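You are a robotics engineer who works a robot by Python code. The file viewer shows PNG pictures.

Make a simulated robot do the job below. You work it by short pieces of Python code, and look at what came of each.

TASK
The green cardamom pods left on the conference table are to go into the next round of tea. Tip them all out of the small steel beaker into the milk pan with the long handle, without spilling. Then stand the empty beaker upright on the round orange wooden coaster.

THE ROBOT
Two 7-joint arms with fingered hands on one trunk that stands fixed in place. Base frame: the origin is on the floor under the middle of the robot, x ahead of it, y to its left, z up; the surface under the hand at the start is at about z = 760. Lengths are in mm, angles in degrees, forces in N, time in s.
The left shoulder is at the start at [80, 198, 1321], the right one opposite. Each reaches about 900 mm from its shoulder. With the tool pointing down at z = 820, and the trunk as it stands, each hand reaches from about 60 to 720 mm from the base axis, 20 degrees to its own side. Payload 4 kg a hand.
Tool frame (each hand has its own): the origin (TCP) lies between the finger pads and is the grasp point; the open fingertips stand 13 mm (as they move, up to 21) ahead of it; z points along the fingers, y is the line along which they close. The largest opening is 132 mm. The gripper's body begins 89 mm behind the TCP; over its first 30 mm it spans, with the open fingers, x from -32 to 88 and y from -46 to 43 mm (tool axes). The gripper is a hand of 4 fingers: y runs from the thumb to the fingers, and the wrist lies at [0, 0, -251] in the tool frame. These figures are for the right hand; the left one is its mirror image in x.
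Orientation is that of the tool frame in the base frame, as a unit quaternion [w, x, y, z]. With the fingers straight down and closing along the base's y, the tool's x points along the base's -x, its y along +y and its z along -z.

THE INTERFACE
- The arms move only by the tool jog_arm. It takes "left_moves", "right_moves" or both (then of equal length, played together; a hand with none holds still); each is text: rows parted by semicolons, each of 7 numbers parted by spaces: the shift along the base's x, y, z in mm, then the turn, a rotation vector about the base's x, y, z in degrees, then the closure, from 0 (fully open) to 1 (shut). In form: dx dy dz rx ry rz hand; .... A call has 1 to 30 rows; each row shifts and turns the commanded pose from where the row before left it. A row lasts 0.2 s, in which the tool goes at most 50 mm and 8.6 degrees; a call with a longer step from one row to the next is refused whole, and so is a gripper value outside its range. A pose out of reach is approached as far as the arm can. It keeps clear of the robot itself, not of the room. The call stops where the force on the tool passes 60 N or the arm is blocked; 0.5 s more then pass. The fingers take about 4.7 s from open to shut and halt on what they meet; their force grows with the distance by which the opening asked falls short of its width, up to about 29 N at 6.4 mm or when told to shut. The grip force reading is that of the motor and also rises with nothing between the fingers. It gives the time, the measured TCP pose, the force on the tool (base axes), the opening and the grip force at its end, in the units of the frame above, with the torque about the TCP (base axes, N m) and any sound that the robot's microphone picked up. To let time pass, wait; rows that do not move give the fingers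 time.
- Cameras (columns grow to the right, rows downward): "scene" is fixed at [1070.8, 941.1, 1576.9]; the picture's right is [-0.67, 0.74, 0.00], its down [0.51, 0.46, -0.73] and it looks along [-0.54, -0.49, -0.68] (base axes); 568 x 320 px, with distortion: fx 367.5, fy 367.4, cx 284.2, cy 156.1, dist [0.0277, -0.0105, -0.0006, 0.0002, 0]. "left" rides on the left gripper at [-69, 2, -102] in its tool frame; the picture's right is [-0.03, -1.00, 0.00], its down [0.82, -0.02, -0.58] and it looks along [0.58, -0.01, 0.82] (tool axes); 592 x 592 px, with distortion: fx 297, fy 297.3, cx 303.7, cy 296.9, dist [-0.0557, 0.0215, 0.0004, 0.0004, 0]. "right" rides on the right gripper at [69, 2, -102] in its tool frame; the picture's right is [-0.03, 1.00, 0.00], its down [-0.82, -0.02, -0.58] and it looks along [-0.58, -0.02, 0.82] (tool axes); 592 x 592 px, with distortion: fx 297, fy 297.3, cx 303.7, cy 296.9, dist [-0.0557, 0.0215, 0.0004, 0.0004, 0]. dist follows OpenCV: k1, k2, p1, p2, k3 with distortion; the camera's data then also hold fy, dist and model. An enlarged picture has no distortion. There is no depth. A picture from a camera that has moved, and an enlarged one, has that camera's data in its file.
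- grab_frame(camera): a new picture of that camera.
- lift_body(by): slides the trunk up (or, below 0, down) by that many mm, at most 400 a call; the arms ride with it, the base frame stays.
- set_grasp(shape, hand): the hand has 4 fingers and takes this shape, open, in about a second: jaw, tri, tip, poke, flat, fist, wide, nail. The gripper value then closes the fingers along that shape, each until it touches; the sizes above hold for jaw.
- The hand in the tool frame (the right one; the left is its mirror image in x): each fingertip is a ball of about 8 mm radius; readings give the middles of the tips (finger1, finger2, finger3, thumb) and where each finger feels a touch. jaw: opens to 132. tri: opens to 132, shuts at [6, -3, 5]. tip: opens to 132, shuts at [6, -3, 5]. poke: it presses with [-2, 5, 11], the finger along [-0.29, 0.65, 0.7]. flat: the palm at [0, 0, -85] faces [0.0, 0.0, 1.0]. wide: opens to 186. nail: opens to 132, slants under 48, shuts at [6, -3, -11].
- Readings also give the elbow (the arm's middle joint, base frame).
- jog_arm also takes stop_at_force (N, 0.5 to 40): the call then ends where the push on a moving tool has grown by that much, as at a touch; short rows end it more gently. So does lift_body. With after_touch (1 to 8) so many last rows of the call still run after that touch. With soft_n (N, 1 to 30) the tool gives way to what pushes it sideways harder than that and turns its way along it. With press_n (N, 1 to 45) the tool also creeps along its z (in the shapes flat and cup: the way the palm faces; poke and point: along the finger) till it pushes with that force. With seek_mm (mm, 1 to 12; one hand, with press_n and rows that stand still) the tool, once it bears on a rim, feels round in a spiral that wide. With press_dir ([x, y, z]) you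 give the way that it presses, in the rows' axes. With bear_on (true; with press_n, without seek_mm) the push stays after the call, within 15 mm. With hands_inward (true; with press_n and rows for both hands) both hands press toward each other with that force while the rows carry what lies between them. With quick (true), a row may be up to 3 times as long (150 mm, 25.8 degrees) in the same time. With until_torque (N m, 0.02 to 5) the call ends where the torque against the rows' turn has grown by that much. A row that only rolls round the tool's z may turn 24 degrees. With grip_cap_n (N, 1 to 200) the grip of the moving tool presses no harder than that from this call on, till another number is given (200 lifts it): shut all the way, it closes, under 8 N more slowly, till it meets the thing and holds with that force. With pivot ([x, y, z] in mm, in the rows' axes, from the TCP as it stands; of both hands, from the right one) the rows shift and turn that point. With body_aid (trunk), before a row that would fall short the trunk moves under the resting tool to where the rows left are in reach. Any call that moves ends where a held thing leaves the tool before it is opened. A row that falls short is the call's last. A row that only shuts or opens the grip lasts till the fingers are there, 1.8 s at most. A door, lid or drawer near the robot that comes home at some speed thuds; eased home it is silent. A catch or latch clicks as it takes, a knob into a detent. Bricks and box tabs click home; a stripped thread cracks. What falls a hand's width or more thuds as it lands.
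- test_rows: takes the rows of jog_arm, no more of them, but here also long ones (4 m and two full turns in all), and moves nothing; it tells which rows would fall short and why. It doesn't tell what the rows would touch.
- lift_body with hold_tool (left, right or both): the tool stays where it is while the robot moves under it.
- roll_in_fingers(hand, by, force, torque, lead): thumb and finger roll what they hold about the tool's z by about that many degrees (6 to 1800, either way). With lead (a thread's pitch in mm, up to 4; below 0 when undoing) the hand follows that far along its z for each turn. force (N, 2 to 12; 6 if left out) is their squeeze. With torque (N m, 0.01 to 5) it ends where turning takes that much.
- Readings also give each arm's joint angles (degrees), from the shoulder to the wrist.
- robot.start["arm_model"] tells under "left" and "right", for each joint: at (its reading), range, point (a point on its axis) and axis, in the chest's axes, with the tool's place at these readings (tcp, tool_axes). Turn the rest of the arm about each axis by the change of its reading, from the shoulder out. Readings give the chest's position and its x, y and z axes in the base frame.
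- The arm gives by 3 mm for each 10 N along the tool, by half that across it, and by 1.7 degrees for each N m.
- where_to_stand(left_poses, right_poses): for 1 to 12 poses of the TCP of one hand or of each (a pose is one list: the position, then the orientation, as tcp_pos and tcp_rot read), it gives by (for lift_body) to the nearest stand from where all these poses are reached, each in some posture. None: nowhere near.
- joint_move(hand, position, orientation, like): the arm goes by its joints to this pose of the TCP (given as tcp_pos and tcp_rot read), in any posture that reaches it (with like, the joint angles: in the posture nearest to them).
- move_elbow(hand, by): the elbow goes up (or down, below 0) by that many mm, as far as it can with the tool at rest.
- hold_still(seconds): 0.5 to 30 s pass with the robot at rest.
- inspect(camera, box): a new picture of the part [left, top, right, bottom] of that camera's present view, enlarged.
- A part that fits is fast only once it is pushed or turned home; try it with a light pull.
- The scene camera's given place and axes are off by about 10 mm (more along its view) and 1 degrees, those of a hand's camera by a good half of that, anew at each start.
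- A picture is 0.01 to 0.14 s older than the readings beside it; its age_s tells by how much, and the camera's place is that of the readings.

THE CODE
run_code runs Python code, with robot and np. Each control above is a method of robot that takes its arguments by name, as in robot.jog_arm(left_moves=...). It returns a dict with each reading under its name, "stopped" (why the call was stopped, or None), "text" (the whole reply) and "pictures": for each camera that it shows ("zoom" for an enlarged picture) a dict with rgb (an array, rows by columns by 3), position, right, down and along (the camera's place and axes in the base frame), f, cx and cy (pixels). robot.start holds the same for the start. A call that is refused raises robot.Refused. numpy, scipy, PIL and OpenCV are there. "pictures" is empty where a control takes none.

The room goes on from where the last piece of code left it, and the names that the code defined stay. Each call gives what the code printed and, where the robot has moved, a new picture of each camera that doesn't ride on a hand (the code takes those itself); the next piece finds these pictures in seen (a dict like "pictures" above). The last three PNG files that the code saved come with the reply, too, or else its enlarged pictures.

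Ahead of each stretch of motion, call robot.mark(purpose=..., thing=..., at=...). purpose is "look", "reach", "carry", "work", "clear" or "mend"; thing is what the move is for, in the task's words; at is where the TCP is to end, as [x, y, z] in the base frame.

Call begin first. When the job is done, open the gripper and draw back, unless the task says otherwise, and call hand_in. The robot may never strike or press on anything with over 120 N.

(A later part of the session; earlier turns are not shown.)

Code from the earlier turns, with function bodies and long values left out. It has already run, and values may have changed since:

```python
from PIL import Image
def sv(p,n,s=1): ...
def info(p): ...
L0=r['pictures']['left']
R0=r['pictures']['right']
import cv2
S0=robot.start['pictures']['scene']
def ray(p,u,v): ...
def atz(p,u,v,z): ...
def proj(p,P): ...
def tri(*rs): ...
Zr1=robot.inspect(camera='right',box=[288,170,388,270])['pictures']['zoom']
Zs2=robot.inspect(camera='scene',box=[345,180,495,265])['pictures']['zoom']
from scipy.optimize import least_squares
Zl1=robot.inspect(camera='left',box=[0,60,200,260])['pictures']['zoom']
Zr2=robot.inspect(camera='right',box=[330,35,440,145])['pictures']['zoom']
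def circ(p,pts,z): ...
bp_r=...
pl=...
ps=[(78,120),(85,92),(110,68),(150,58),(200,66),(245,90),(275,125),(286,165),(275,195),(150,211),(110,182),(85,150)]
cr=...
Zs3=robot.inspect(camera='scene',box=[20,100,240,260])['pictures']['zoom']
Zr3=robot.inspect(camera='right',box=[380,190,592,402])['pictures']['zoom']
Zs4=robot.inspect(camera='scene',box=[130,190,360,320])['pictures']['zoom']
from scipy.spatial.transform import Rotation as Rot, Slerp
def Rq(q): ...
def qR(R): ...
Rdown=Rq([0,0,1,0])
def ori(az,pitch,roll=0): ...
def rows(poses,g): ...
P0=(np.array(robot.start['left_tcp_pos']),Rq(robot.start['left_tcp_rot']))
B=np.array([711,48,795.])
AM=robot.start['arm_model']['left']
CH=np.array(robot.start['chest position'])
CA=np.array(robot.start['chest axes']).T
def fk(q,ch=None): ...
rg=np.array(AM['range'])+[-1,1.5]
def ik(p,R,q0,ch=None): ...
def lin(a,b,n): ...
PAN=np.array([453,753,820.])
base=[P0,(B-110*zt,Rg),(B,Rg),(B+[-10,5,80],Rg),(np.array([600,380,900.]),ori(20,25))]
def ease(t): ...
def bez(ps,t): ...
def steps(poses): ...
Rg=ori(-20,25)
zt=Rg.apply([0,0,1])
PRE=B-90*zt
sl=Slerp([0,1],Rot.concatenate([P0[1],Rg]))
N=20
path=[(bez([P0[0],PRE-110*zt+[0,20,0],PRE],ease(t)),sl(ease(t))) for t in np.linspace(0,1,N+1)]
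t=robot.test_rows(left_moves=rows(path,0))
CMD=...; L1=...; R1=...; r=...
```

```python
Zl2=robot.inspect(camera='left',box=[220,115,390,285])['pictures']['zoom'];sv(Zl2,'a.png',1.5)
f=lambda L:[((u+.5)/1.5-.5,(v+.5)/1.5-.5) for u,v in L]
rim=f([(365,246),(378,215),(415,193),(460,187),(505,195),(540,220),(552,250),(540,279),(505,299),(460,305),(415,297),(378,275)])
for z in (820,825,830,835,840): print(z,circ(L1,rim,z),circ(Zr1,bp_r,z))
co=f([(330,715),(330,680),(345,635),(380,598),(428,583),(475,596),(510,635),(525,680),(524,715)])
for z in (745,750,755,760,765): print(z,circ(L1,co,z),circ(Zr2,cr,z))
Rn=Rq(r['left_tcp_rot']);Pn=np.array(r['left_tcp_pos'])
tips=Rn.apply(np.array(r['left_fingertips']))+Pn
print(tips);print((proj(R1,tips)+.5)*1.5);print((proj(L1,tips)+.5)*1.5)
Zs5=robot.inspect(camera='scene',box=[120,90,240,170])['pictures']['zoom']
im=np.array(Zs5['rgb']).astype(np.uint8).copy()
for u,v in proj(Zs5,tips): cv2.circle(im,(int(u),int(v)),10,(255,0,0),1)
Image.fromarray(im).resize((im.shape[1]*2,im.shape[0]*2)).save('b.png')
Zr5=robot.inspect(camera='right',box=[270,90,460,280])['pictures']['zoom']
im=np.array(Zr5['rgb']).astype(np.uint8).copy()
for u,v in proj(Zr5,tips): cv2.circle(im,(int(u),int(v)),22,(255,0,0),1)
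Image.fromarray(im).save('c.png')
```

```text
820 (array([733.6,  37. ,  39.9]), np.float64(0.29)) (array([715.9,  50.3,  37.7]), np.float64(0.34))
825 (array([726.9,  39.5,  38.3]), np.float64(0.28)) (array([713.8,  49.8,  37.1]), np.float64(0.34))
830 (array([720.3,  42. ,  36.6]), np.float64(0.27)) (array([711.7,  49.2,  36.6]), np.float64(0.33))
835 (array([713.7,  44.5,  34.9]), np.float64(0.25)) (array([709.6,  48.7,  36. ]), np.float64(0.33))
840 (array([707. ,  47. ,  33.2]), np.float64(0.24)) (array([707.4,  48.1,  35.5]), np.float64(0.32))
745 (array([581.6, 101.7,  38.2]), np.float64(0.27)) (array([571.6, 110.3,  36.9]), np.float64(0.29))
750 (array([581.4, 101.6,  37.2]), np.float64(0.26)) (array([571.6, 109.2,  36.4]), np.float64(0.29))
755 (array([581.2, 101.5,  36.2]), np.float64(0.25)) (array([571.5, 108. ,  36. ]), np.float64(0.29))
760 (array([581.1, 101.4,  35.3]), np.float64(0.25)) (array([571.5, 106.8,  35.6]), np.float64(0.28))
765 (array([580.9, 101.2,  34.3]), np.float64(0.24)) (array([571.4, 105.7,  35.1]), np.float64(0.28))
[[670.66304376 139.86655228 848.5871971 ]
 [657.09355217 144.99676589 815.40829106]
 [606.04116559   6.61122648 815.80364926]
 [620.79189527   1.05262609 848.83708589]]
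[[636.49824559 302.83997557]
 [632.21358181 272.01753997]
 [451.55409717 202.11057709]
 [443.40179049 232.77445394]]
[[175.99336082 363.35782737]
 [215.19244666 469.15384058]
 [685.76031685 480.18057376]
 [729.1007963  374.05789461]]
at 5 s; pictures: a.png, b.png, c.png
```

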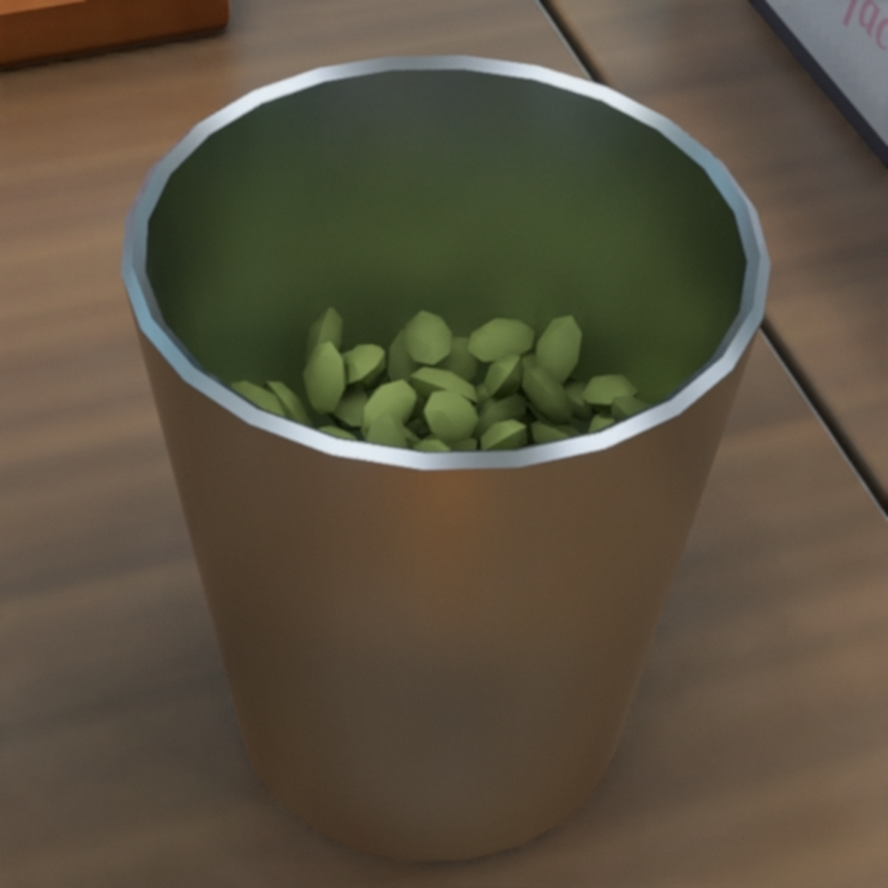

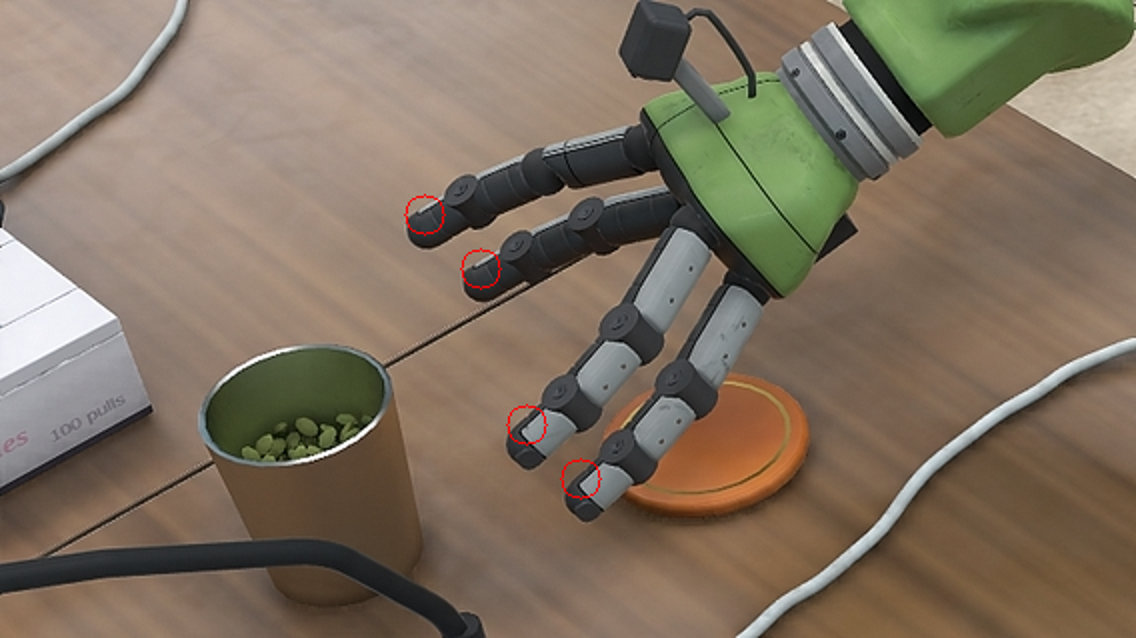

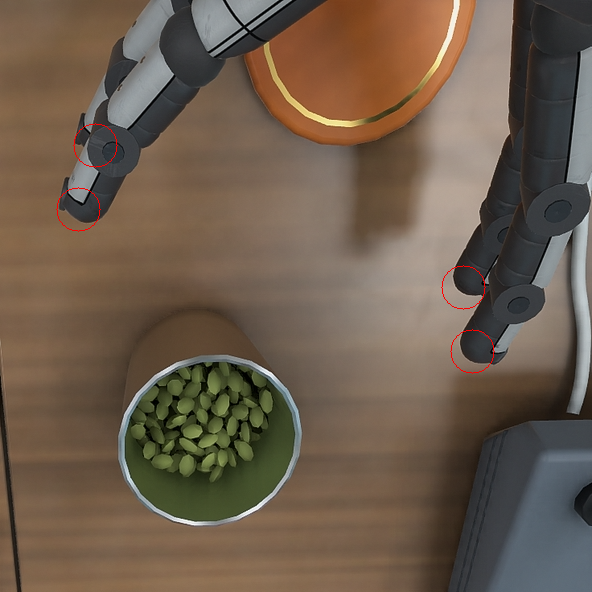

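```python
BK=np.array([715,45,832.])
fw=np.array([np.cos(np.radians(-20)),np.sin(np.radians(-20)),0])
G=np.array([715,45,793.])-2*fw
N=7
ts=np.linspace(0,1,N+1)
path=[(CMD[0]+(G-CMD[0])*ease(t),Rg) for t in ts]
g=list(np.linspace(0.04,0.3,N))
path+= [path[-1]]*2; g+=[1,1]
robot.mark(purpose='reach',thing='small steel beaker',at=G.tolist())
r=robot.jog_arm(left_moves=rows(path,g),grip_cap_n=16);print(r['text']);CMD=path[-1]
L2=robot.grab_frame(camera='left')['pictures']['left'];sv(L2,'a.png',1.5)
Zr6=robot.inspect(camera='right',box=[270,110,440,280])['pictures']['zoom'];sv(Zr6,'b.png')
Zs6=robot.inspect(camera='scene',box=[110,105,220,175])['pictures']['zoom'];sv(Zs6,'c.png',2)
```

```text
time_s: 9.2
left_tcp_pos: [712.8, 44.4, 795.4]
left_tcp_rot: [0.529, 0.147, 0.831, -0.093]
left_force: [-0.5, -0.4, -0.3]
left_mean force: [-0.04, -0.03, 0.19]
left_torque: [0.06, 0.02, 0.0]
left_opening: 56.5
left_grip_force: 15.7
left_shape: jaw
left_fingertips: [[-17.8, 35.5, 4.6], [18.1, 34.5, 6.0], [17.9, -35.2, 5.0], [-18.3, -36.7, 5.5]]
left_touch: [[-18.3, 30.9, 4.1], [18.3, 29.5, 4.0], [17.6, -29.8, 4.9], [-17.4, -33.3, -0.4]]
left_joint angles: [-10.3, 11.5, 14.5, 48.1, 47.2, -14.5, 46.6]
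left_elbow: [217.3, 173.9, 1024.1]
right_tcp_pos: [635.3, 7.7, 1066.8]
right_tcp_rot: [-0.001, 0.0, 1.0, -0.001]
right_force: [0.1, -0.4, 0.3]
right_mean force: [0.11, -0.25, -0.08]
right_torque: [-0.01, -0.02, -0.03]
right_opening: 131.8
right_grip_force: 0.1
right_shape: jaw
right_fingertips: [[17.1, 73.5, 5.1], [-18.0, 74.2, 5.1], [-17.1, -74.2, 4.8], [18.0, -73.8, 4.6]]
right_joint angles: [-20.3, 51.4, 24.0, 42.8, 105.2, 164.4, 35.6]
right_elbow: [363.6, -92.5, 1209.0]
left joints allow a turn about the tool's z of: [220.0, -210.0]
trunk travel left (down, up): [-730.0, 110.0]
chest position: [4.7, 0.6, 1321.8]
chest axes: [[1.0, 0.0, -0.0032], [0.0, 1.0, -0.0004], [0.0032, 0.0004, 1.0]]
at 9 s; pictures: scene, a.png, b.png, c.png
```

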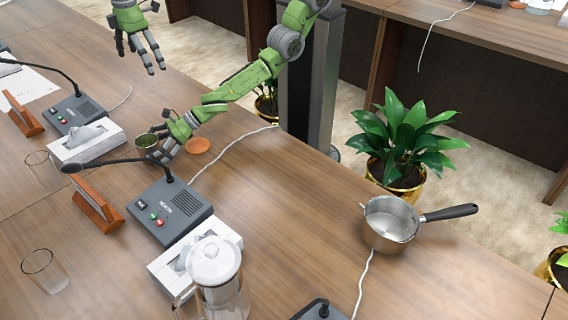

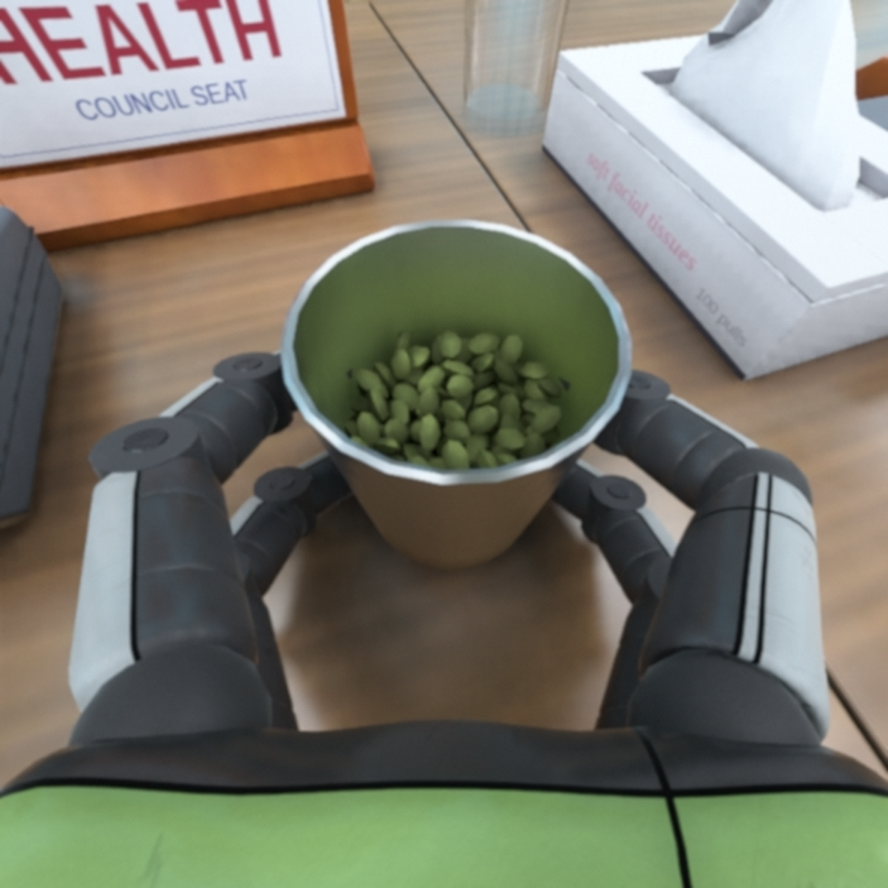

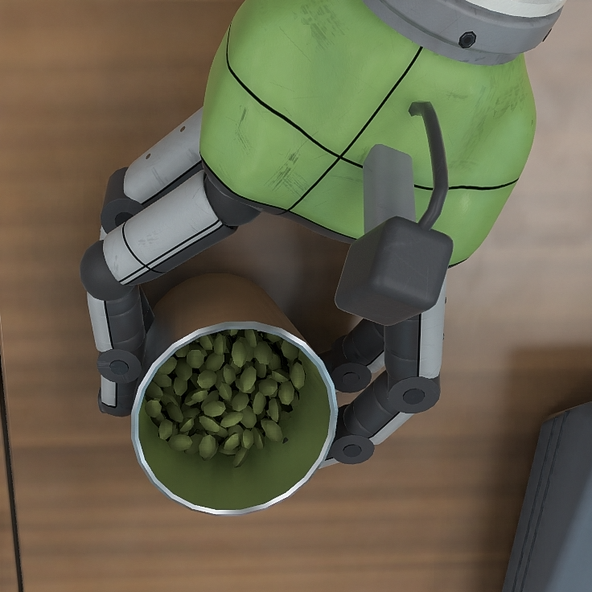

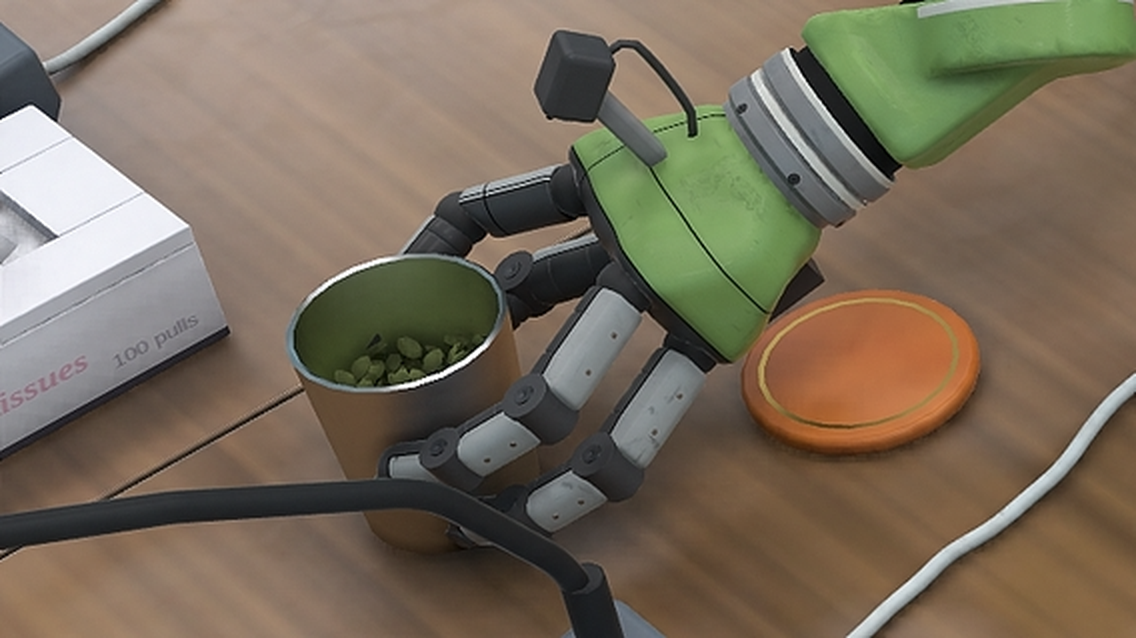

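```python
Rn=Rq(r['left_tcp_rot']);Pn=np.array(r['left_tcp_pos']);PG=Pn.copy();RG=Rn
rim2=f([(281,350),(295,298),(340,250),(400,225),(465,219),(530,233),(585,266),(622,314),(631,370),(615,418),(565,461),(490,482),(445,485),(370,465),(315,427),(286,385)])
for z in (828,830,832,834,836): print(z,circ(L2,rim2,z),circ(L1,rim,z))
# table height by motion stereo
for a,b in [((668,311),(746,379)),((528,148),(543,147)),((395,178),(374,190)),((163,220),(47,251))]:
    print(tri(ray(L1,*f([a])[0]),ray(L2,*f([b])[0])))
print(tri(ray(L1,*f([(668,311)])[0]),ray(L2,*f([(746,379)])[0]),ray(R1,*f([(354,324)])[0])))
```

```text
828 (array([720.9,  41.3,  38.6]), np.float64(0.36)) (array([723. ,  41. ,  37.3]), np.float64(0.27))
830 (array([719. ,  42.1,  37.6]), np.float64(0.35)) (array([720.3,  42. ,  36.6]), np.float64(0.27))
832 (array([717.2,  42.8,  36.5]), np.float64(0.34)) (array([717.6,  43. ,  35.9]), np.float64(0.26))
834 (array([715.3,  43.5,  35.4]), np.float64(0.33)) (array([715. ,  44. ,  35.3]), np.float64(0.26))
836 (array([713.4,  44.2,  34.3]), np.float64(0.32)) (array([712.3,  45. ,  34.6]), np.float64(0.25))
(array([ 725.7727829 , -100.18734202,  747.52192   ]), [np.float64(0.07818976518664696), np.float64(0.07818976518665523)])
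(array([ 974.55209376, -120.70669822,  723.8920632 ]), [np.float64(0.9484395745018143), np.float64(0.9484395745015739)])
(array([901.7781397 ,  25.64505666, 756.08053349]), [np.float64(0.0326406665083413), np.float64(0.0326406665083813)])
(array([875.79915441, 181.2198771 , 771.34959343]), [np.float64(0.30711902586487394), np.float64(0.3071190258647353)])
(array([718.41396175, -90.4374575 , 756.42308787]), [np.float64(0.5087838960206007), np.float64(2.9955893671499245), np.float64(3.137938379823822)])
at 9 s; pictures: none, as the robot has not moved
```

```python
hend=tri(ray(L0,21,274),ray(Zs2,492,104));print(hend);hend=hend[0]
rimT=RG.inv().apply(np.array([715.5,43.5,833])-PG);upT=RG.inv().apply([0,0,1]);print(rimT,upT)
e1=np.cross(upT,[0,1,0]);e1/=np.linalg.norm(e1);e2=np.cross(upT,e1)
an=np.linspace(0,2*np.pi,48,endpoint=False)
ring=lambda c,r_:c+r_*(np.outer(np.cos(an),e1)+np.outer(np.sin(an),e2))
M={}
M['beaker']=np.c_[np.vstack([ring(rimT-upT*h,35.5-5*h/83) for h in np.linspace(0,83,12)]),np.zeros(48*12)]
F=[]
for x in(-18,18):
  for s in(-1,1):
    k=np.array([[x,s*36,5,10],[x,s*47,-15,11],[x,s*58,-45,13],[x,s*35,-88,13]],float)
    for a,b in zip(k,k[1:]): F+=[a+(b-a)*t for t in np.linspace(0,1,6)]
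M['fingers']=np.array(F)
box=lambda a,b,c:np.array([[x,y,z,0] for x in np.linspace(*a,6) for y in np.linspace(*b,6) for z in np.linspace(*c,6)])
M['body']=box((-38,45),(-50,50),(-140,-85));M['cam']=box((-95,-55),(-18,22),(-130,-88))
M['wrist']=np.array([[0,0,z,38 if z>-185 else 60] for z in np.arange(-140,-290,-10.)])
def pan_d(W):
    P=W[:,:3];rr=np.linalg.norm(P[:,:2]-PAN[:2],axis=1)
    d1=np.hypot(rr-68,np.maximum(P[:,2]-PAN[2],0))
    a=np.array([400,802,795.]);ab=hend-a;t=np.clip((P-a)@ab/(ab@ab),0,1)
    d2=np.linalg.norm(P-a-np.outer(t,ab),axis=1)-14
    return (np.minimum(np.minimum(d1,d2),P[:,2]-752)-W[:,3]).min()
def clear(p,R): return {k:round(pan_d(np.c_[R.apply(m[:,:3])+p,m[:,3]])) for k,m in M.items()}
AZ=28
def pour_R(th,az=None):
    az=AZ if az is None else az
    be=np.interp(th,[0,60,140],[0,0,14])
    return Rot.from_euler('z',az,degrees=True)*Rot.from_euler('y',be,degrees=True)*Rot.from_euler('x',th,degrees=True)*ori(0,25)
lipT=rimT+np.array([0,-35.5,0])
def pour_pose(th):
    R=pour_R(th);d=np.array([np.sin(np.radians(AZ)),-np.cos(np.radians(AZ)),0])
    off=np.interp(th,[0,60,100,140],[-40,-22,-20,-14]);h=np.interp(th,[0,30,60,75,90,110,140],[112,96,68,54,44,34,34])
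    return (PAN+d*off+[0,0,h]-R.apply(lipT),R)
for th in (0,15,30,45,60,75,90,100,110,120,130,140):
    p,R=pour_pose(th);W=R.apply(ring(rimT,35.5))+p
    print(th,p.round(),'tilt',round(np.degrees(np.arccos(R.apply(upT)[2]))),'low',(W[W[:,2].argmin()]-PAN).round(),clear(p,R))
E=pour_pose(0)
def carry(A,E,ctrl,N):
    sl=Slerp([0,1],Rot.concatenate([A[1],E[1]]))
    u=np.linspace(0,1,400);C=np.array([bez([A[0],*ctrl,E[0]],t) for t in u]);s=np.r_[0,np.cumsum(np.linalg.norm(np.diff(C,axis=0),axis=1))];s/=s[-1]
    hh=np.r_[0,np.cumsum(np.linalg.norm(np.diff(C[:,:2],axis=0),axis=1))];hh/=hh[-1]
    out=[]
    for t in np.linspace(0,1,N+1):
        uu=np.interp(ease(t),s,u);out.append((bez([A[0],*ctrl,E[0]],uu),sl(np.interp(uu,u,hh))))
    return out
cp=carry(CMD,E,[CMD[0]+[0,0,110],CMD[0]+[-60,30,115],np.array([610,480,905.])],30)
print(steps(cp));print(np.array([p for p,_ in cp]).round())
pp=[pour_pose(t) for t in np.linspace(0,140,15)]
allp=cp[::2]+pp[1:]
print(robot.test_rows(left_moves=rows(allp,1))['text'])
q=np.array(r['left_joint angles'])
for p,R in allp:
    q,e=ik(p,R,q);print(q.round(),round(e,1),fk(q)[0][5].round())
```

```text
(array([289.70448471, 903.23378468, 823.57234944]), [np.float64(1.5486664774853804), np.float64(1.5486664774853425)])
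[-35.26790718   0.11520197 -13.34246797] [-0.90594208  0.00095937 -0.42340056]
0 [415. 818. 894.] tilt 0 low [-69.  77. 112.] {'beaker': 29, 'fingers': 53, 'body': 77, 'cam': 162, 'wrist': 119}
15 [413. 822. 897.] tilt 15 low [-17.  31. 104.] {'beaker': 26, 'fingers': 43, 'body': 69, 'cam': 156, 'wrist': 116}
30 [413. 823. 901.] tilt 30 low [-15.  27.  96.] {'beaker': 28, 'fingers': 38, 'body': 65, 'cam': 148, 'wrist': 112}
45 [414. 821. 900.] tilt 45 low [-12.  23.  82.] {'beaker': 34, 'fingers': 29, 'body': 59, 'cam': 130, 'wrist': 101}
60 [417. 815. 900.] tilt 60 low [-10.  19.  68.] {'beaker': 40, 'fingers': 18, 'body': 52, 'cam': 108, 'wrist': 88}
75 [420. 811. 899.] tilt 75 low [-10.  19.  54.] {'beaker': 44, 'fingers': 13, 'body': 46, 'cam': 86, 'wrist': 78}
90 [426. 805. 899.] tilt 90 low [-6. 20. 44.] {'beaker': 47, 'fingers': 15, 'body': 35, 'cam': 66, 'wrist': 70}
100 [431. 799. 900.] tilt 100 low [-5. 20. 39.] {'beaker': 49, 'fingers': 18, 'body': 27, 'cam': 48, 'wrist': 65}
110 [437. 792. 900.] tilt 110 low [-5. 18. 34.] {'beaker': 50, 'fingers': 15, 'body': 19, 'cam': 31, 'wrist': 60}
120 [444. 784. 903.] tilt 119 low [ 0. 19. 33.] {'beaker': 55, 'fingers': 16, 'body': 17, 'cam': 19, 'wrist': 58}
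130 [450. 776. 905.] tilt 129 low [ 1. 17. 33.] {'beaker': 54, 'fingers': 19, 'body': 16, 'cam': 11, 'wrist': 57}
140 [456. 767. 905.] tilt 138 low [ 6. 17. 32.] {'beaker': 51, 'fingers': 22, 'body': 16, 'cam': 7, 'wrist': 55}
(np.float64(46.41975386068196), np.float64(2.6824952719733868))
[[713.  46. 793.]
 [713.  46. 795.]
 [713.  46. 803.]
 [712.  46. 815.]
 [710.  49. 831.]
 [705.  56. 850.]
 [696.  72. 867.]
 [685.  97. 879.]
 [674. 126. 888.]
 [663. 160. 893.]
 [651. 197. 897.]
 [639. 237. 899.]
 [627. 278. 901.]
 [614. 321. 902.]
 [600. 365. 902.]
 [586. 409. 902.]
 [572. 453. 902.]
 [557. 497. 902.]
 [542. 539. 901.]
 [526. 580. 900.]
 [511. 618. 900.]
 [496. 654. 899.]
 [482. 687. 898.]
 [468. 717. 897.]
 [455. 743. 897.]
 [444. 766. 896.]
 [434. 785. 895.]
 [426. 799. 895.]
 [420. 810. 895.]
 [416. 816. 894.]
 [415. 818. 894.]]
left hand would fall short: row 28, 29 (row 28: joint 7 at its end (1 is at the shoulder); short by 7.0 mm and 6.0 degrees; another posture of the arm reaches the last pose; with body_aid the robot looks for a place from which the rows are in reach)
left fingertips at the last pose, as now bent (base frame): [[486.0, 740.0, 916.0], [467.0, 755.0, 942.0], [433.0, 797.0, 899.0], [449.0, 784.0, 870.0]]
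[-10.  13.  12.  48.  50. -15.  43.] 0.0 [499. 124. 899.]
[-10.  11.  16.  48.  46. -16.  49.] 0.0 [499. 124. 909.]
[-10.   4.  25.  51.  37. -21.  61.] 0.1 [496. 126. 937.]
[ -8.  -5.  34.  58.  31. -28.  71.] 0.0 [480. 143. 973.]
[ -2. -13.  38.  66.  33. -34.  71.] 0.0 [454. 185. 994.]
[  7. -18.  40.  72.  40. -39.  67.] 0.0 [ 427.  239. 1003.]
[ 18. -21.  40.  76.  48. -44.  60.] 0.0 [ 400.  300. 1007.]
[ 30. -20.  39.  76.  56. -49.  54.] 0.0 [ 372.  366. 1008.]
[ 42. -16.  38.  74.  63. -55.  49.] 0.0 [ 345.  433. 1008.]
[ 52. -10.  35.  69.  67. -58.  46.] 0.0 [ 318.  499. 1007.]
[ 60.  -1.  32.  62.  71. -60.  42.] 0.0 [ 291.  559. 1006.]
[ 66.   8.  28.  54.  73. -60.  38.] 0.0 [ 267.  611. 1004.]
[ 70.  17.  23.  47.  75. -59.  34.] 0.0 [ 246.  654. 1003.]
[ 73.  25.  18.  41.  77. -57.  29.] 0.0 [ 229.  686. 1002.]
[ 75.  31.  14.  36.  79. -56.  26.] 0.0 [ 218.  705. 1001.]
[ 75.  34.  12.  34.  80. -55.  24.] 0.0 [ 214.  711. 1001.]
[ 74.  30.  13.  39.  75. -50.  18.] 0.0 [ 221.  698. 1000.]
[ 73.  26.  14.  44.  71. -45.  11.] 0.0 [229. 683. 998.]
[ 72.  24.  14.  48.  68. -39.   3.] 0.0 [237. 669. 993.]
[ 70.  22.  11.  51.  68. -33.  -9.] 0.0 [244. 654. 982.]
[ 69.  22.   8.  54.  70. -27. -23.] 0.1 [252. 641. 969.]
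[ 68.  23.   2.  58.  79. -21. -44.] 0.1 [259. 627. 953.]
[ 66.  25.  -4.  60.  89. -17. -65.] 0.2 [266. 618. 943.]
[ 65.  27.  -8.  61. 107. -15. -94.] 0.3 [271. 611. 932.]
[  64.   28.  -10.   60.  128.  -16. -124.] 0.3 [276. 604. 921.]
[  64.   29.  -11.   58.  143.  -20. -147.] 0.2 [279. 599. 910.]
[  63.   29.  -12.   55.  151.  -25. -162.] 0.1 [280. 595. 899.]
[  63.   30.  -13.   54.  154.  -29. -172.] 0.0 [280. 593. 892.]
[  64.   29.  -12.   55.  146.  -32. -173.] 7.5 [273. 595. 894.]
[  65.   28.  -12.   57.  138.  -35. -173.] 15.3 [266. 598. 898.]
at 9 s; pictures: scene
```

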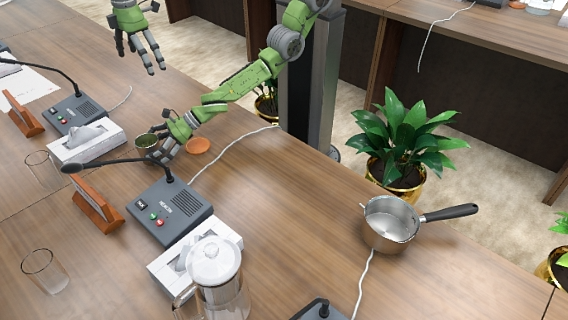

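```python
def pour_pose(th,az,s,bE):
    be=np.interp(th,[0,30,140,160],[0,0,bE,bE])
    R=Rot.from_euler('z',az,degrees=True)*Rot.from_euler('y',be,degrees=True)*Rot.from_euler('x',s*th,degrees=True)*ori(0,25)
    d=s*np.array([np.sin(np.radians(az)),-np.cos(np.radians(az)),0])
    W=R.apply(ring(rimT,35.5))
    a=R.apply(upT)
    if th>20:
        dn=np.array([0,0,-1.]);dn=dn-a*(a@dn);dn/=np.linalg.norm(dn);lip=R.apply(rimT)+35.5*dn
    else: lip=R.apply(rimT+np.array([0,-s*35.5,0]))
    off=np.interp(th,[0,60,100,140],[-40,-22,-20,-14]);h=np.interp(th,[0,30,60,75,90,110,140],[116,100,72,58,48,38,38])
    return (PAN+d*off+[0,0,h]-lip,R)
for s,az,bE in [(1,15,25),(1,25,28),(1,40,28),(1,55,28),(1,70,25),(-1,30,22),(-1,45,22),(-1,55,22)]:
    E=pour_pose(0,az,s,bE)
    cp=carry(CMD,E,[CMD[0]+[0,0,110],CMD[0]+[-60,30,115],np.array([600,450,905.])],10)
    pp=[pour_pose(t,az,s,bE) for t in np.linspace(0,150,11)]
    allp=cp+pp[1:]
    print(s,az,bE,robot.test_rows(left_moves=rows(allp,1))['text'].split('\n')[0][:150])
    q=np.array(r['left_joint angles']);Q=[]
    for p,R in allp:
        q,e=ik(p,R,q);Q.append(np.r_[q,e])
    Q=np.array(Q);print(Q[[10,14,16,18,19,20]].round())
    for th in (75,100,120,140):
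        p,R=pour_pose(th,az,s,bE);print('   ',th,p.round(),round(np.degrees(np.arccos(R.apply(upT)[2]))),clear(p,R))
```

```text
1 15 25 left hand would fall short: row 10, 11 (row 10: the arm is stretched; short by 19.0 mm and 1.0 degrees; another posture of the arm reaches the last po
[[  77.   62.  -12.   19.   90.  -63.    7.   14.]
 [  72.   34.   -5.   56.   77.  -41.  -38.    0.]
 [  70.   31.   -8.   59.   88.  -33.  -82.    0.]
 [  70.   31.  -10.   59.  104.  -38. -125.    0.]
 [  71.   31.  -11.   58.  108.  -44. -140.    0.]
 [  73.   33.  -12.   53.  115.  -54. -157.    0.]]
    75 [431. 816. 903.] 75 {'beaker': 48, 'fingers': 26, 'body': 62, 'cam': 98, 'wrist': 97}
    100 [439. 802. 905.] 100 {'beaker': 53, 'fingers': 22, 'body': 44, 'cam': 60, 'wrist': 86}
    120 [445. 785. 908.] 118 {'beaker': 59, 'fingers': 23, 'body': 39, 'cam': 37, 'wrist': 83}
    140 [447. 768. 911.] 134 {'beaker': 58, 'fingers': 34, 'body': 46, 'cam': 30, 'wrist': 86}
1 25 28 every row is in reach
[[  76.   39.    8.   31.   83.  -58.   21.    0.]
 [  68.   20.   11.   57.   57.  -30.  -21.    0.]
 [  65.   21.    2.   62.   61.  -20.  -60.    0.]
 [  65.   23.   -6.   67.   85.  -21. -113.    0.]
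 [  66.   23.   -7.   68.   91.  -27. -131.    0.]
 [  68.   24.   -9.   66.  101.  -36. -151.    0.]]
    75 [420. 811. 903.] 75 {'beaker': 48, 'fingers': 28, 'body': 64, 'cam': 100, 'wrist': 99}
    100 [430. 799. 905.] 99 {'beaker': 53, 'fingers': 23, 'body': 46, 'cam': 62, 'wrist': 90}
    120 [440. 784. 908.] 117 {'beaker': 59, 'fingers': 25, 'body': 43, 'cam': 40, 'wrist': 88}
    140 [445. 768. 911.] 132 {'beaker': 58, 'fingers': 37, 'body': 51, 'cam': 34, 'wrist': 91}
1 40 28 every row is in reach
[[ 72.  18.  22.  47.  63. -45.  42.   0.]
 [ 62.   9.  22.  57.   2. -21.  33.   0.]
 [ 58.  13.  13.  61. -33. -14.  34.   0.]
 [ 57.  13.   9.  62. -54.  -6.  21.   0.]
 [ 58.   6.  24.  52. -63.   1.  13.   0.]
 [ 60.   6.  21.  54. -71.  10.   2.   0.]]
    75 [406. 801. 903.] 75 {'beaker': 46, 'fingers': 28, 'body': 64, 'cam': 100, 'wrist': 99}
    100 [419. 792. 905.] 99 {'beaker': 53, 'fingers': 23, 'body': 46, 'cam': 62, 'wrist': 90}
    120 [432. 780. 908.] 117 {'beaker': 59, 'fingers': 25, 'body': 43, 'cam': 40, 'wrist': 88}
    140 [441. 766. 911.] 132 {'beaker': 58, 'fingers': 37, 'body': 51, 'cam': 34, 'wrist': 91}
1 55 28 every row is in reach
[[ 67.   5.  32.  53.  31. -32.  72.   0.]
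 [ 54.   8.  22.  59. -41. -34.  87.   0.]
 [ 51.  12.  17.  56. -62. -36.  79.   0.]
 [ 49.  12.  17.  54. -78. -31.  62.   0.]
 [ 50.   9.  20.  53. -82. -26.  48.   0.]
 [ 51.   7.  18.  56. -94. -19.  42.   0.]]
    75 [395. 787. 903.] 75 {'beaker': 48, 'fingers': 28, 'body': 64, 'cam': 100, 'wrist': 99}
    100 [410. 782. 905.] 99 {'beaker': 53, 'fingers': 23, 'body': 46, 'cam': 62, 'wrist': 90}
    120 [426. 773. 908.] 117 {'beaker': 59, 'fingers': 25, 'body': 43, 'cam': 40, 'wrist': 88}
    140 [438. 762. 911.] 132 {'beaker': 58, 'fingers': 37, 'body': 51, 'cam': 34, 'wrist': 91}
1 70 25 every row is in reach
[[ 59.   0.  33.  58. -13. -33. 123.   0.]
 [ 47.  11.  25.  50. -54. -55. 117.   0.]
 [ 44.  17.  20.  42. -67. -59. 104.   0.]
 [ 43.  19.  19.  36. -79. -57.  85.   0.]
 [ 42.  16.  23.  35. -84. -53.  71.   0.]
 [ 43.  12.  25.  36. -93. -47.  62.   0.]]
    75 [389. 771. 903.] 75 {'beaker': 48, 'fingers': 26, 'body': 62, 'cam': 98, 'wrist': 97}
    100 [404. 769. 905.] 100 {'beaker': 53, 'fingers': 22, 'body': 44, 'cam': 60, 'wrist': 86}
    120 [422. 765. 908.] 118 {'beaker': 59, 'fingers': 23, 'body': 39, 'cam': 37, 'wrist': 83}
    140 [437. 757. 911.] 134 {'beaker': 58, 'fingers': 34, 'body': 46, 'cam': 30, 'wrist': 86}
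-1 30 22 every row is in reach
[[ 61.   2.  31.  59.  58. -47.  50.   0.]
 [ 70.  18.  26.  37.  95. -72.  84.   0.]
 [ 73.  32.  15.  23. 109. -78. 100.   0.]
 [ 74.  46.  -1.  15. 121. -79. 116.   0.]
 [ 74.  45.   4.   7. 126. -77. 124.   0.]
 [ 74.  40.  13.   1. 132. -75. 132.   0.]]
    75 [482. 693. 903.] 75 {'beaker': 48, 'fingers': 25, 'body': 60, 'cam': 93, 'wrist': 95}
    100 [477. 708. 905.] 100 {'beaker': 53, 'fingers': 21, 'body': 41, 'cam': 55, 'wrist': 83}
    120 [470. 725. 908.] 118 {'beaker': 59, 'fingers': 21, 'body': 35, 'cam': 31, 'wrist': 79}
    140 [459. 739. 911.] 135 {'beaker': 58, 'fingers': 31, 'body': 41, 'cam': 25, 'wrist': 81}
-1 45 22 every row is in reach
[[ 52.  -0.  35.  56.  23. -31.  81.   0.]
 [ 64.   9.  27.  49.  82. -50.  91.   0.]
 [ 67.  15.  22.  41. 100. -55. 104.   0.]
 [ 69.  18.  20.  35. 114. -54. 120.   0.]
 [ 69.  16.  22.  35. 119. -51. 129.   0.]
 [ 68.  13.  22.  36. 126. -46. 135.   0.]]
    75 [497. 703. 903.] 75 {'beaker': 48, 'fingers': 25, 'body': 60, 'cam': 93, 'wrist': 95}
    100 [488. 716. 905.] 100 {'beaker': 53, 'fingers': 21, 'body': 41, 'cam': 55, 'wrist': 83}
    120 [476. 730. 908.] 118 {'beaker': 59, 'fingers': 21, 'body': 35, 'cam': 31, 'wrist': 79}
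    140 [462. 741. 911.] 135 {'beaker': 58, 'fingers': 31, 'body': 41, 'cam': 25, 'wrist': 81}
-1 55 22 every row is in reach
[[ 47.   3.  33.  54.  -8. -31. 116.   0.]
 [ 59.   8.  23.  57.  67. -36. 101.   0.]
 [ 63.  13.  17.  52.  92. -39. 107.   0.]
 [ 65.  14.  14.  50. 111. -37. 118.   0.]
 [ 64.  13.  14.  50. 117. -33. 125.   0.]
 [ 63.  12.  12.  53. 130. -28. 125.   0.]]
    75 [505. 711. 903.] 75 {'beaker': 48, 'fingers': 25, 'body': 60, 'cam': 93, 'wrist': 95}
    100 [494. 723. 905.] 100 {'beaker': 53, 'fingers': 21, 'body': 41, 'cam': 55, 'wrist': 83}
    120 [480. 734. 908.] 118 {'beaker': 59, 'fingers': 21, 'body': 35, 'cam': 31, 'wrist': 79}
    140 [464. 743. 911.] 135 {'beaker': 58, 'fingers': 31, 'body': 41, 'cam': 25, 'wrist': 81}
at 9 s; pictures: scene
```

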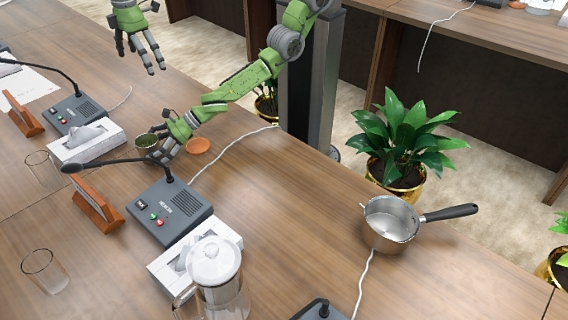

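```python
PP=lambda th:pour_pose(th,62,1,25)
E=PP(0)
cp=carry(CMD,E,[CMD[0]+[0,0,90],CMD[0]+[-70,30,70],np.array([590,470,910.])],30)
print(steps(cp),E[0]);print(np.array([p for p,_ in cp[::2]]).round())
mc=min(min(clear(p,R).values()) for p,R in cp[6:]);print('min clear',mc)
t=robot.test_rows(left_moves=rows(cp[::2]+[PP(t) for t in np.linspace(10,150,15)],1));print(t['text'])
if 'every row is in reach' in t['text'] and steps(cp)[0]<50 and mc>20:
    robot.mark(purpose='carry',thing='small steel beaker to the milk pan',at=E[0].tolist())
    r=robot.jog_arm(left_moves=rows(cp,1));print(r['text']);CMD=cp[-1]
    L3=robot.grab_frame(camera='left')['pictures']['left'];sv(L3,'a.png',1.5)
    Zs7=robot.inspect(camera='scene',box=[330,140,510,265])['pictures']['zoom'];sv(Zs7,'b.png',2)
```

```text
(np.float64(44.62464515947042), np.float64(4.498053684139466)) [385.11879512 785.90774737 898.39765047]
[[713.  46. 793.]
 [713.  46. 802.]
 [707.  51. 829.]
 [688.  81. 854.]
 [664. 133. 868.]
 [639. 200. 877.]
 [612. 277. 883.]
 [582. 359. 889.]
 [551. 443. 894.]
 [519. 524. 897.]
 [487. 598. 899.]
 [455. 663. 900.]
 [427. 716. 900.]
 [405. 755. 899.]
 [390. 778. 899.]
 [385. 786. 898.]]
min clear 33
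every row is in reach
left fingertips at the last pose, as now bent (base frame): [[481.0, 745.0, 912.0], [464.0, 752.0, 944.0], [404.0, 767.0, 912.0], [418.0, 761.0, 879.0]]
time_s: 16.2
left_tcp_pos: [385.2, 783.7, 899.1]
left_tcp_rot: [0.459, -0.434, 0.723, 0.28]
left_force: [0.4, 0.8, -0.9]
left_torque: [0.01, -0.01, -0.01]
left_opening: 56.4
left_grip_force: 16.1
left_shape: jaw
left_fingertips: [[-17.8, 35.5, 4.6], [18.1, 34.5, 6.0], [17.9, -35.2, 5.0], [-18.3, -36.7, 5.5]]
left_touch: [[-17.6, 30.9, 2.5], [18.2, 29.4, 3.6], [17.6, -30.5, 4.7], [-17.5, -33.9, -0.8]]
left_joint angles: [62.8, -4.0, 44.6, 48.3, 8.4, -27.6, 95.1]
left_elbow: [136.0, 308.2, 1047.3]
right_tcp_pos: [635.3, 7.9, 1067.7]
right_tcp_rot: [-0.001, 0.0, 1.0, -0.001]
right_force: [0.1, 0.3, 0.2]
right_torque: [0.02, -0.01, 0.03]
right_opening: 131.8
right_grip_force: 0.0
right_shape: jaw
right_fingertips: [[17.1, 73.5, 5.1], [-18.0, 74.2, 5.1], [-17.1, -74.2, 4.8], [18.0, -73.8, 4.6]]
right_joint angles: [-20.2, 51.6, 23.7, 42.9, 105.4, 164.3, 35.6]
right_elbow: [364.6, -92.9, 1211.1]
left joints allow a turn about the tool's z of: [270.0, -80.0]
trunk travel left (down, up): [-730.0, 110.0]
chest position: [2.9, 2.5, 1320.6]
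chest axes: [[1.0, 0.0, -0.0026], [0.0, 1.0, -0.002], [0.0026, 0.002, 1.0]]
at 16 s; pictures: scene, a.png, b.png
```

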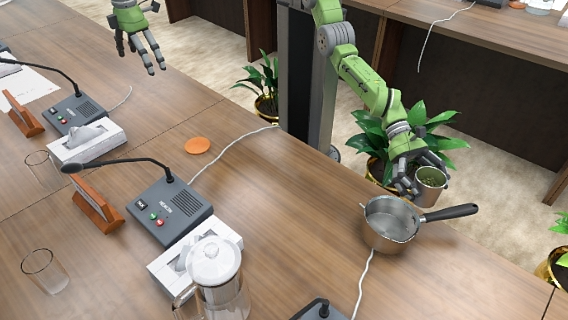

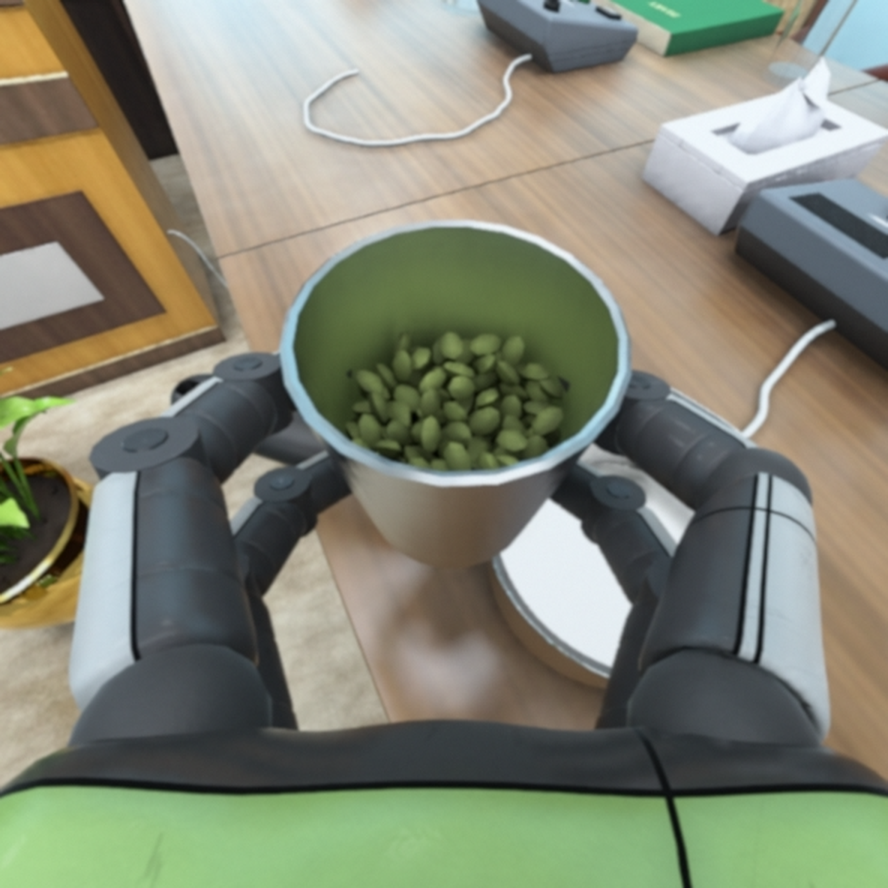

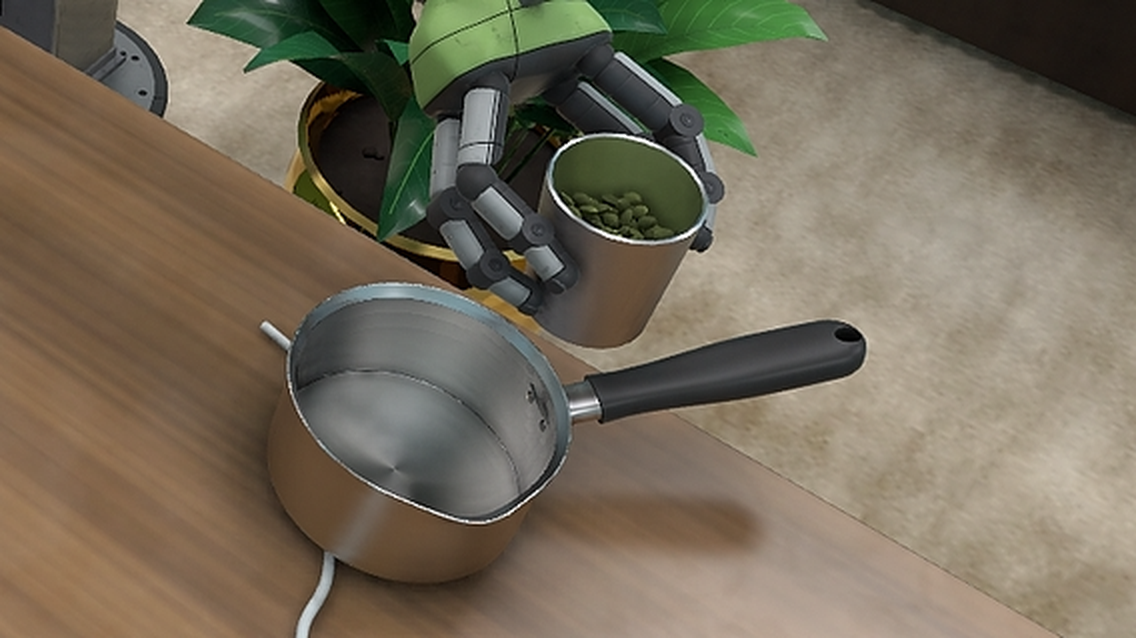

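```python
def overlay(p,sets,name,s=1.5):
    im=cv2.resize(np.array(p['rgb']).astype(np.uint8),None,fx=s,fy=s,interpolation=cv2.INTER_CUBIC)
    for S in sets:
        for u,v in (proj(p,S)+.5)*s-.5:
            if abs(u)<5000 and abs(v)<5000: cv2.circle(im,(int(round(u)),int(round(v))),2,(255,0,0),-1)
    Image.fromarray(im).save(name)
hring=lambda c,r_:c+r_*np.c_[np.cos(an),np.sin(an),0*an]
Rn=Rq(r['left_tcp_rot']);Pn=np.array(r['left_tcp_pos'])
sets=[hring(PAN,68),Rn.apply(ring(rimT,35.5))+Pn,Rn.apply(ring(rimT-83*upT,30.5))+Pn]
overlay(L3,sets,'a.png');overlay(Zs7,sets,'b.png',2)
```

```text
at 16 s; pictures: a.png, b.png
```

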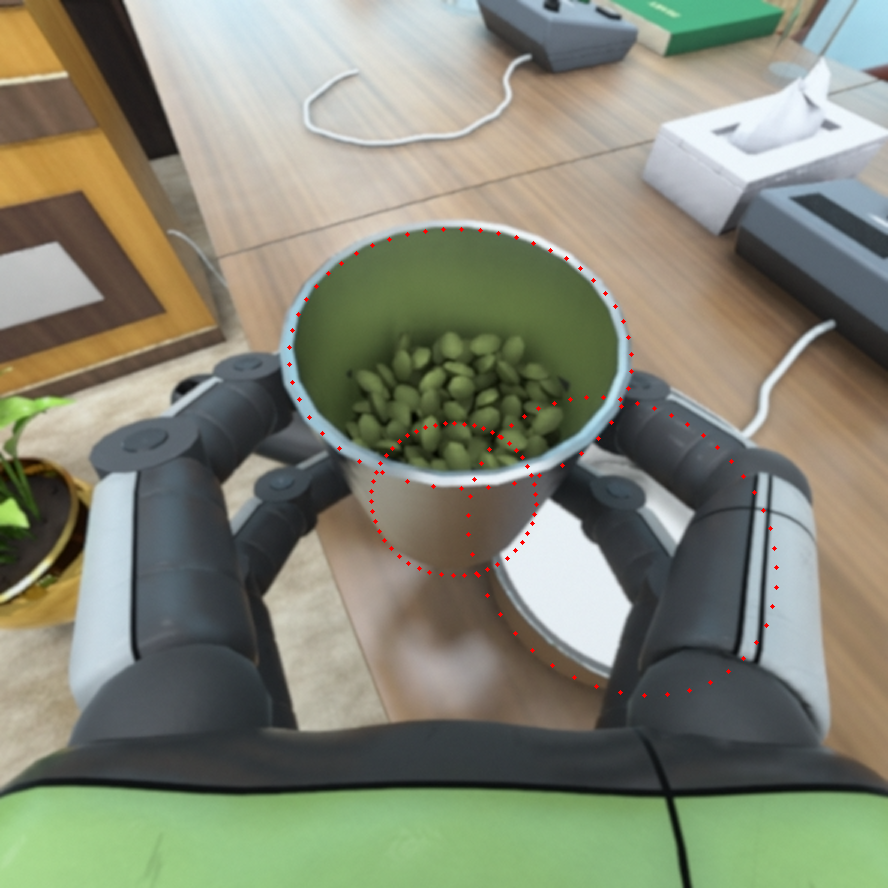

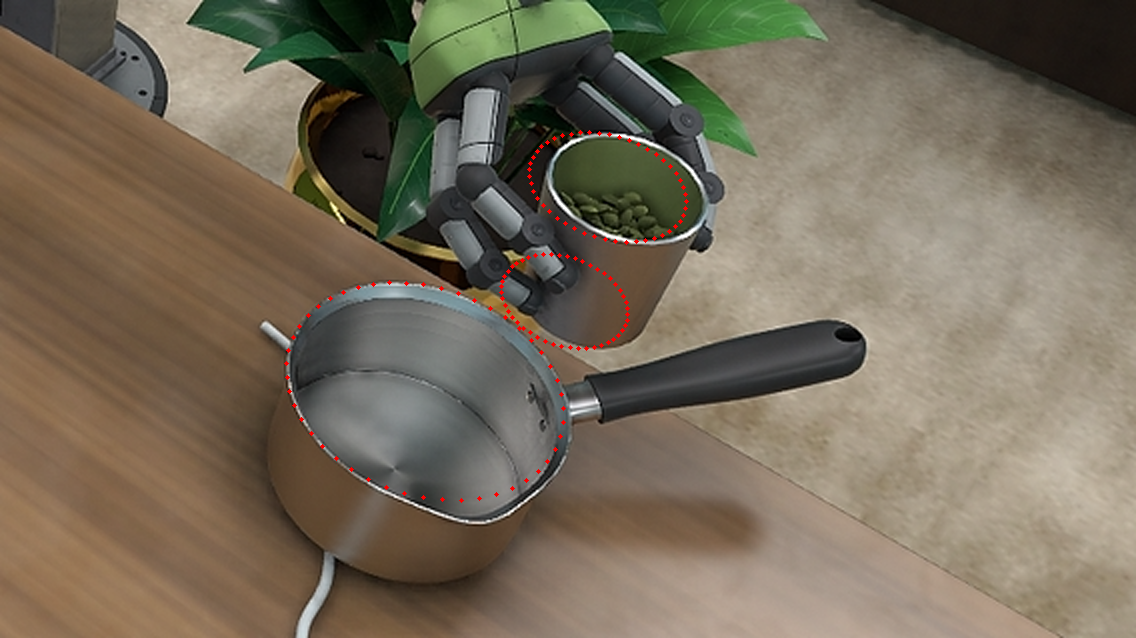

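```python
p3=f([(493,562),(503,590),(525,620),(555,647),(585,667),(608,678)])
Zs2c=dict(Zs2);Zs2c['cx']=Zs2['cx']+9.5*Zs2['f']/Zs7['f']
def res(q):
    o=[]
    for p,pts,w in ((L3,p3,2),(Zl1,pl,0.5),(Zs2c,ps,1)):
        o+=[w*(np.linalg.norm(atz(p,u,v,q[2])[:2]-q[:2])-q[3]) for u,v in pts]
    return o
s=least_squares(res,[455,753,820,68]);print(s.x,np.round(s.fun,1))
for z in (812,816,820,824): print(z,circ(Zs2c,ps,z),circ(Zl1,pl,z),circ(L3,p3,z))
```

```text
[460.43472668 750.20934241 822.30049731  68.44283439] [ 0.2  1.8  0.4 -1.4 -1.6 -1.6 -2.4 -2.8 -3.1 -2.4 -2.1 -1.   0.6  2.7
  3.3  3.3  2.5  1.3  0.   1.8  2.7  2.8  1.1 -2.  -3.  -2.6  0.3  1.9
  1.4 -0.7  0.8]
812 (array([453.3, 746.7,  69.7]), np.float64(1.57)) (array([452.3, 757.3,  69.7]), np.float64(1.23)) (array([463.3, 752.4,  69.5]), np.float64(0.35))
816 (array([456.6, 747.7,  69.3]), np.float64(1.56)) (array([453.1, 754.4,  69. ]), np.float64(1.22)) (array([461.1, 751.9,  68.1]), np.float64(0.35))
820 (array([459.8, 748.7,  69. ]), np.float64(1.55)) (array([453.8, 751.5,  68.3]), np.float64(1.2)) (array([458.8, 751.4,  66.7]), np.float64(0.34))
824 (array([463. , 749.8,  68.6]), np.float64(1.54)) (array([454.5, 748.6,  67.5]), np.float64(1.19)) (array([456.5, 750.9,  65.2]), np.float64(0.33))
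at 16 s; pictures: none, as the robot has not moved
```

```python
PAN=np.array([459,751,820.])
def PP(th):
    p,R=pour_pose(th,62,1,25);return (p+[0,0,np.interp(th,[0,60,110,140],[0,-4,-4,-8])],R)
ths=[3,9,16,24,32,40,48,55,61,66,70,73]
d0=CMD[0]-PP(0)[0]
path=[CMD]+[(PP(t)[0]+d0*max(0,1-t/48),PP(t)[1]) for t in ths]
print(steps(path),[min(clear(*PP(t)).values()) for t in range(0,151,10)])
t=robot.test_rows(left_moves=rows(path+[PP(t) for t in range(80,151,10)],1));print(t['text'])
if 'every row is in reach' in t['text']:
    robot.mark(purpose='work',thing='tip the cardamom pods into the milk pan',at=PP(142)[0].tolist())
    r=robot.jog_arm(left_moves=rows(path,1));print(r['text']);CMD=path[-1];print(CMD[0])
    L4=robot.grab_frame(camera='left')['pictures']['left'];overlay(L4,[hring(PAN,68)],'a.png')
    Zs8=robot.inspect(camera='scene',box=[330,150,490,260])['pictures']['zoom'];sv(Zs8,'b.png',2)
```

```text
(np.float64(3.293256193867511), np.float64(8.203682869466826)) [33, 30, 28, 30, 33, 30, 25, 23, 23, 22, 18, 16, 18, 21, 26, 28]
every row is in reach
left fingertips at the last pose, as now bent (base frame): [[486.0, 743.0, 905.0], [469.0, 750.0, 936.0], [410.0, 765.0, 905.0], [423.0, 759.0, 872.0]]
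time_s: 18.9
left_tcp_pos: [396.8, 776.8, 902.5]
left_tcp_rot: [0.075, -0.058, 0.797, 0.596]
left_force: [0.6, -0.4, -1.7]
left_torque: [-0.01, 0.03, -0.01]
left_opening: 56.1
left_grip_force: 16.0
left_shape: jaw
left_fingertips: [[-17.8, 35.5, 4.6], [18.1, 34.5, 6.0], [17.9, -35.2, 5.0], [-17.7, -36.2, 4.8]]
left_touch: [[-18.0, 31.7, 3.3], [17.2, 29.8, 3.7], [18.2, -30.2, 4.8], [-17.6, -32.3, -0.8]]
left_joint angles: [48.2, 7.4, 29.3, 47.4, -60.0, -45.5, 102.9]
left_elbow: [181.1, 312.9, 1042.6]
right_tcp_pos: [635.5, 7.9, 1067.6]
right_tcp_rot: [-0.001, 0.0, 1.0, -0.001]
right_force: [0.2, 0.3, 0.7]
right_torque: [-0.03, 0.01, -0.01]
right_opening: 131.8
right_grip_force: 0.0
right_shape: jaw
right_fingertips: [[17.1, 73.5, 5.1], [-18.0, 74.2, 5.1], [-17.1, -74.2, 4.8], [18.0, -73.8, 4.6]]
right_joint angles: [-20.2, 51.5, 23.9, 42.9, 105.3, 164.4, 35.6]
right_elbow: [364.6, -92.9, 1211.1]
left joints allow a turn about the tool's z of: [300.0, -70.0]
trunk travel left (down, up): [-730.0, 110.0]
chest position: [3.4, 2.4, 1320.6]
chest axes: [[1.0, 0.0, -0.0029], [0.0, 1.0, -0.0019], [0.0029, 0.0019, 1.0]]
[396.94381255 778.12776687 899.38441803]
at 20 s; pictures: scene, a.png, b.png
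```

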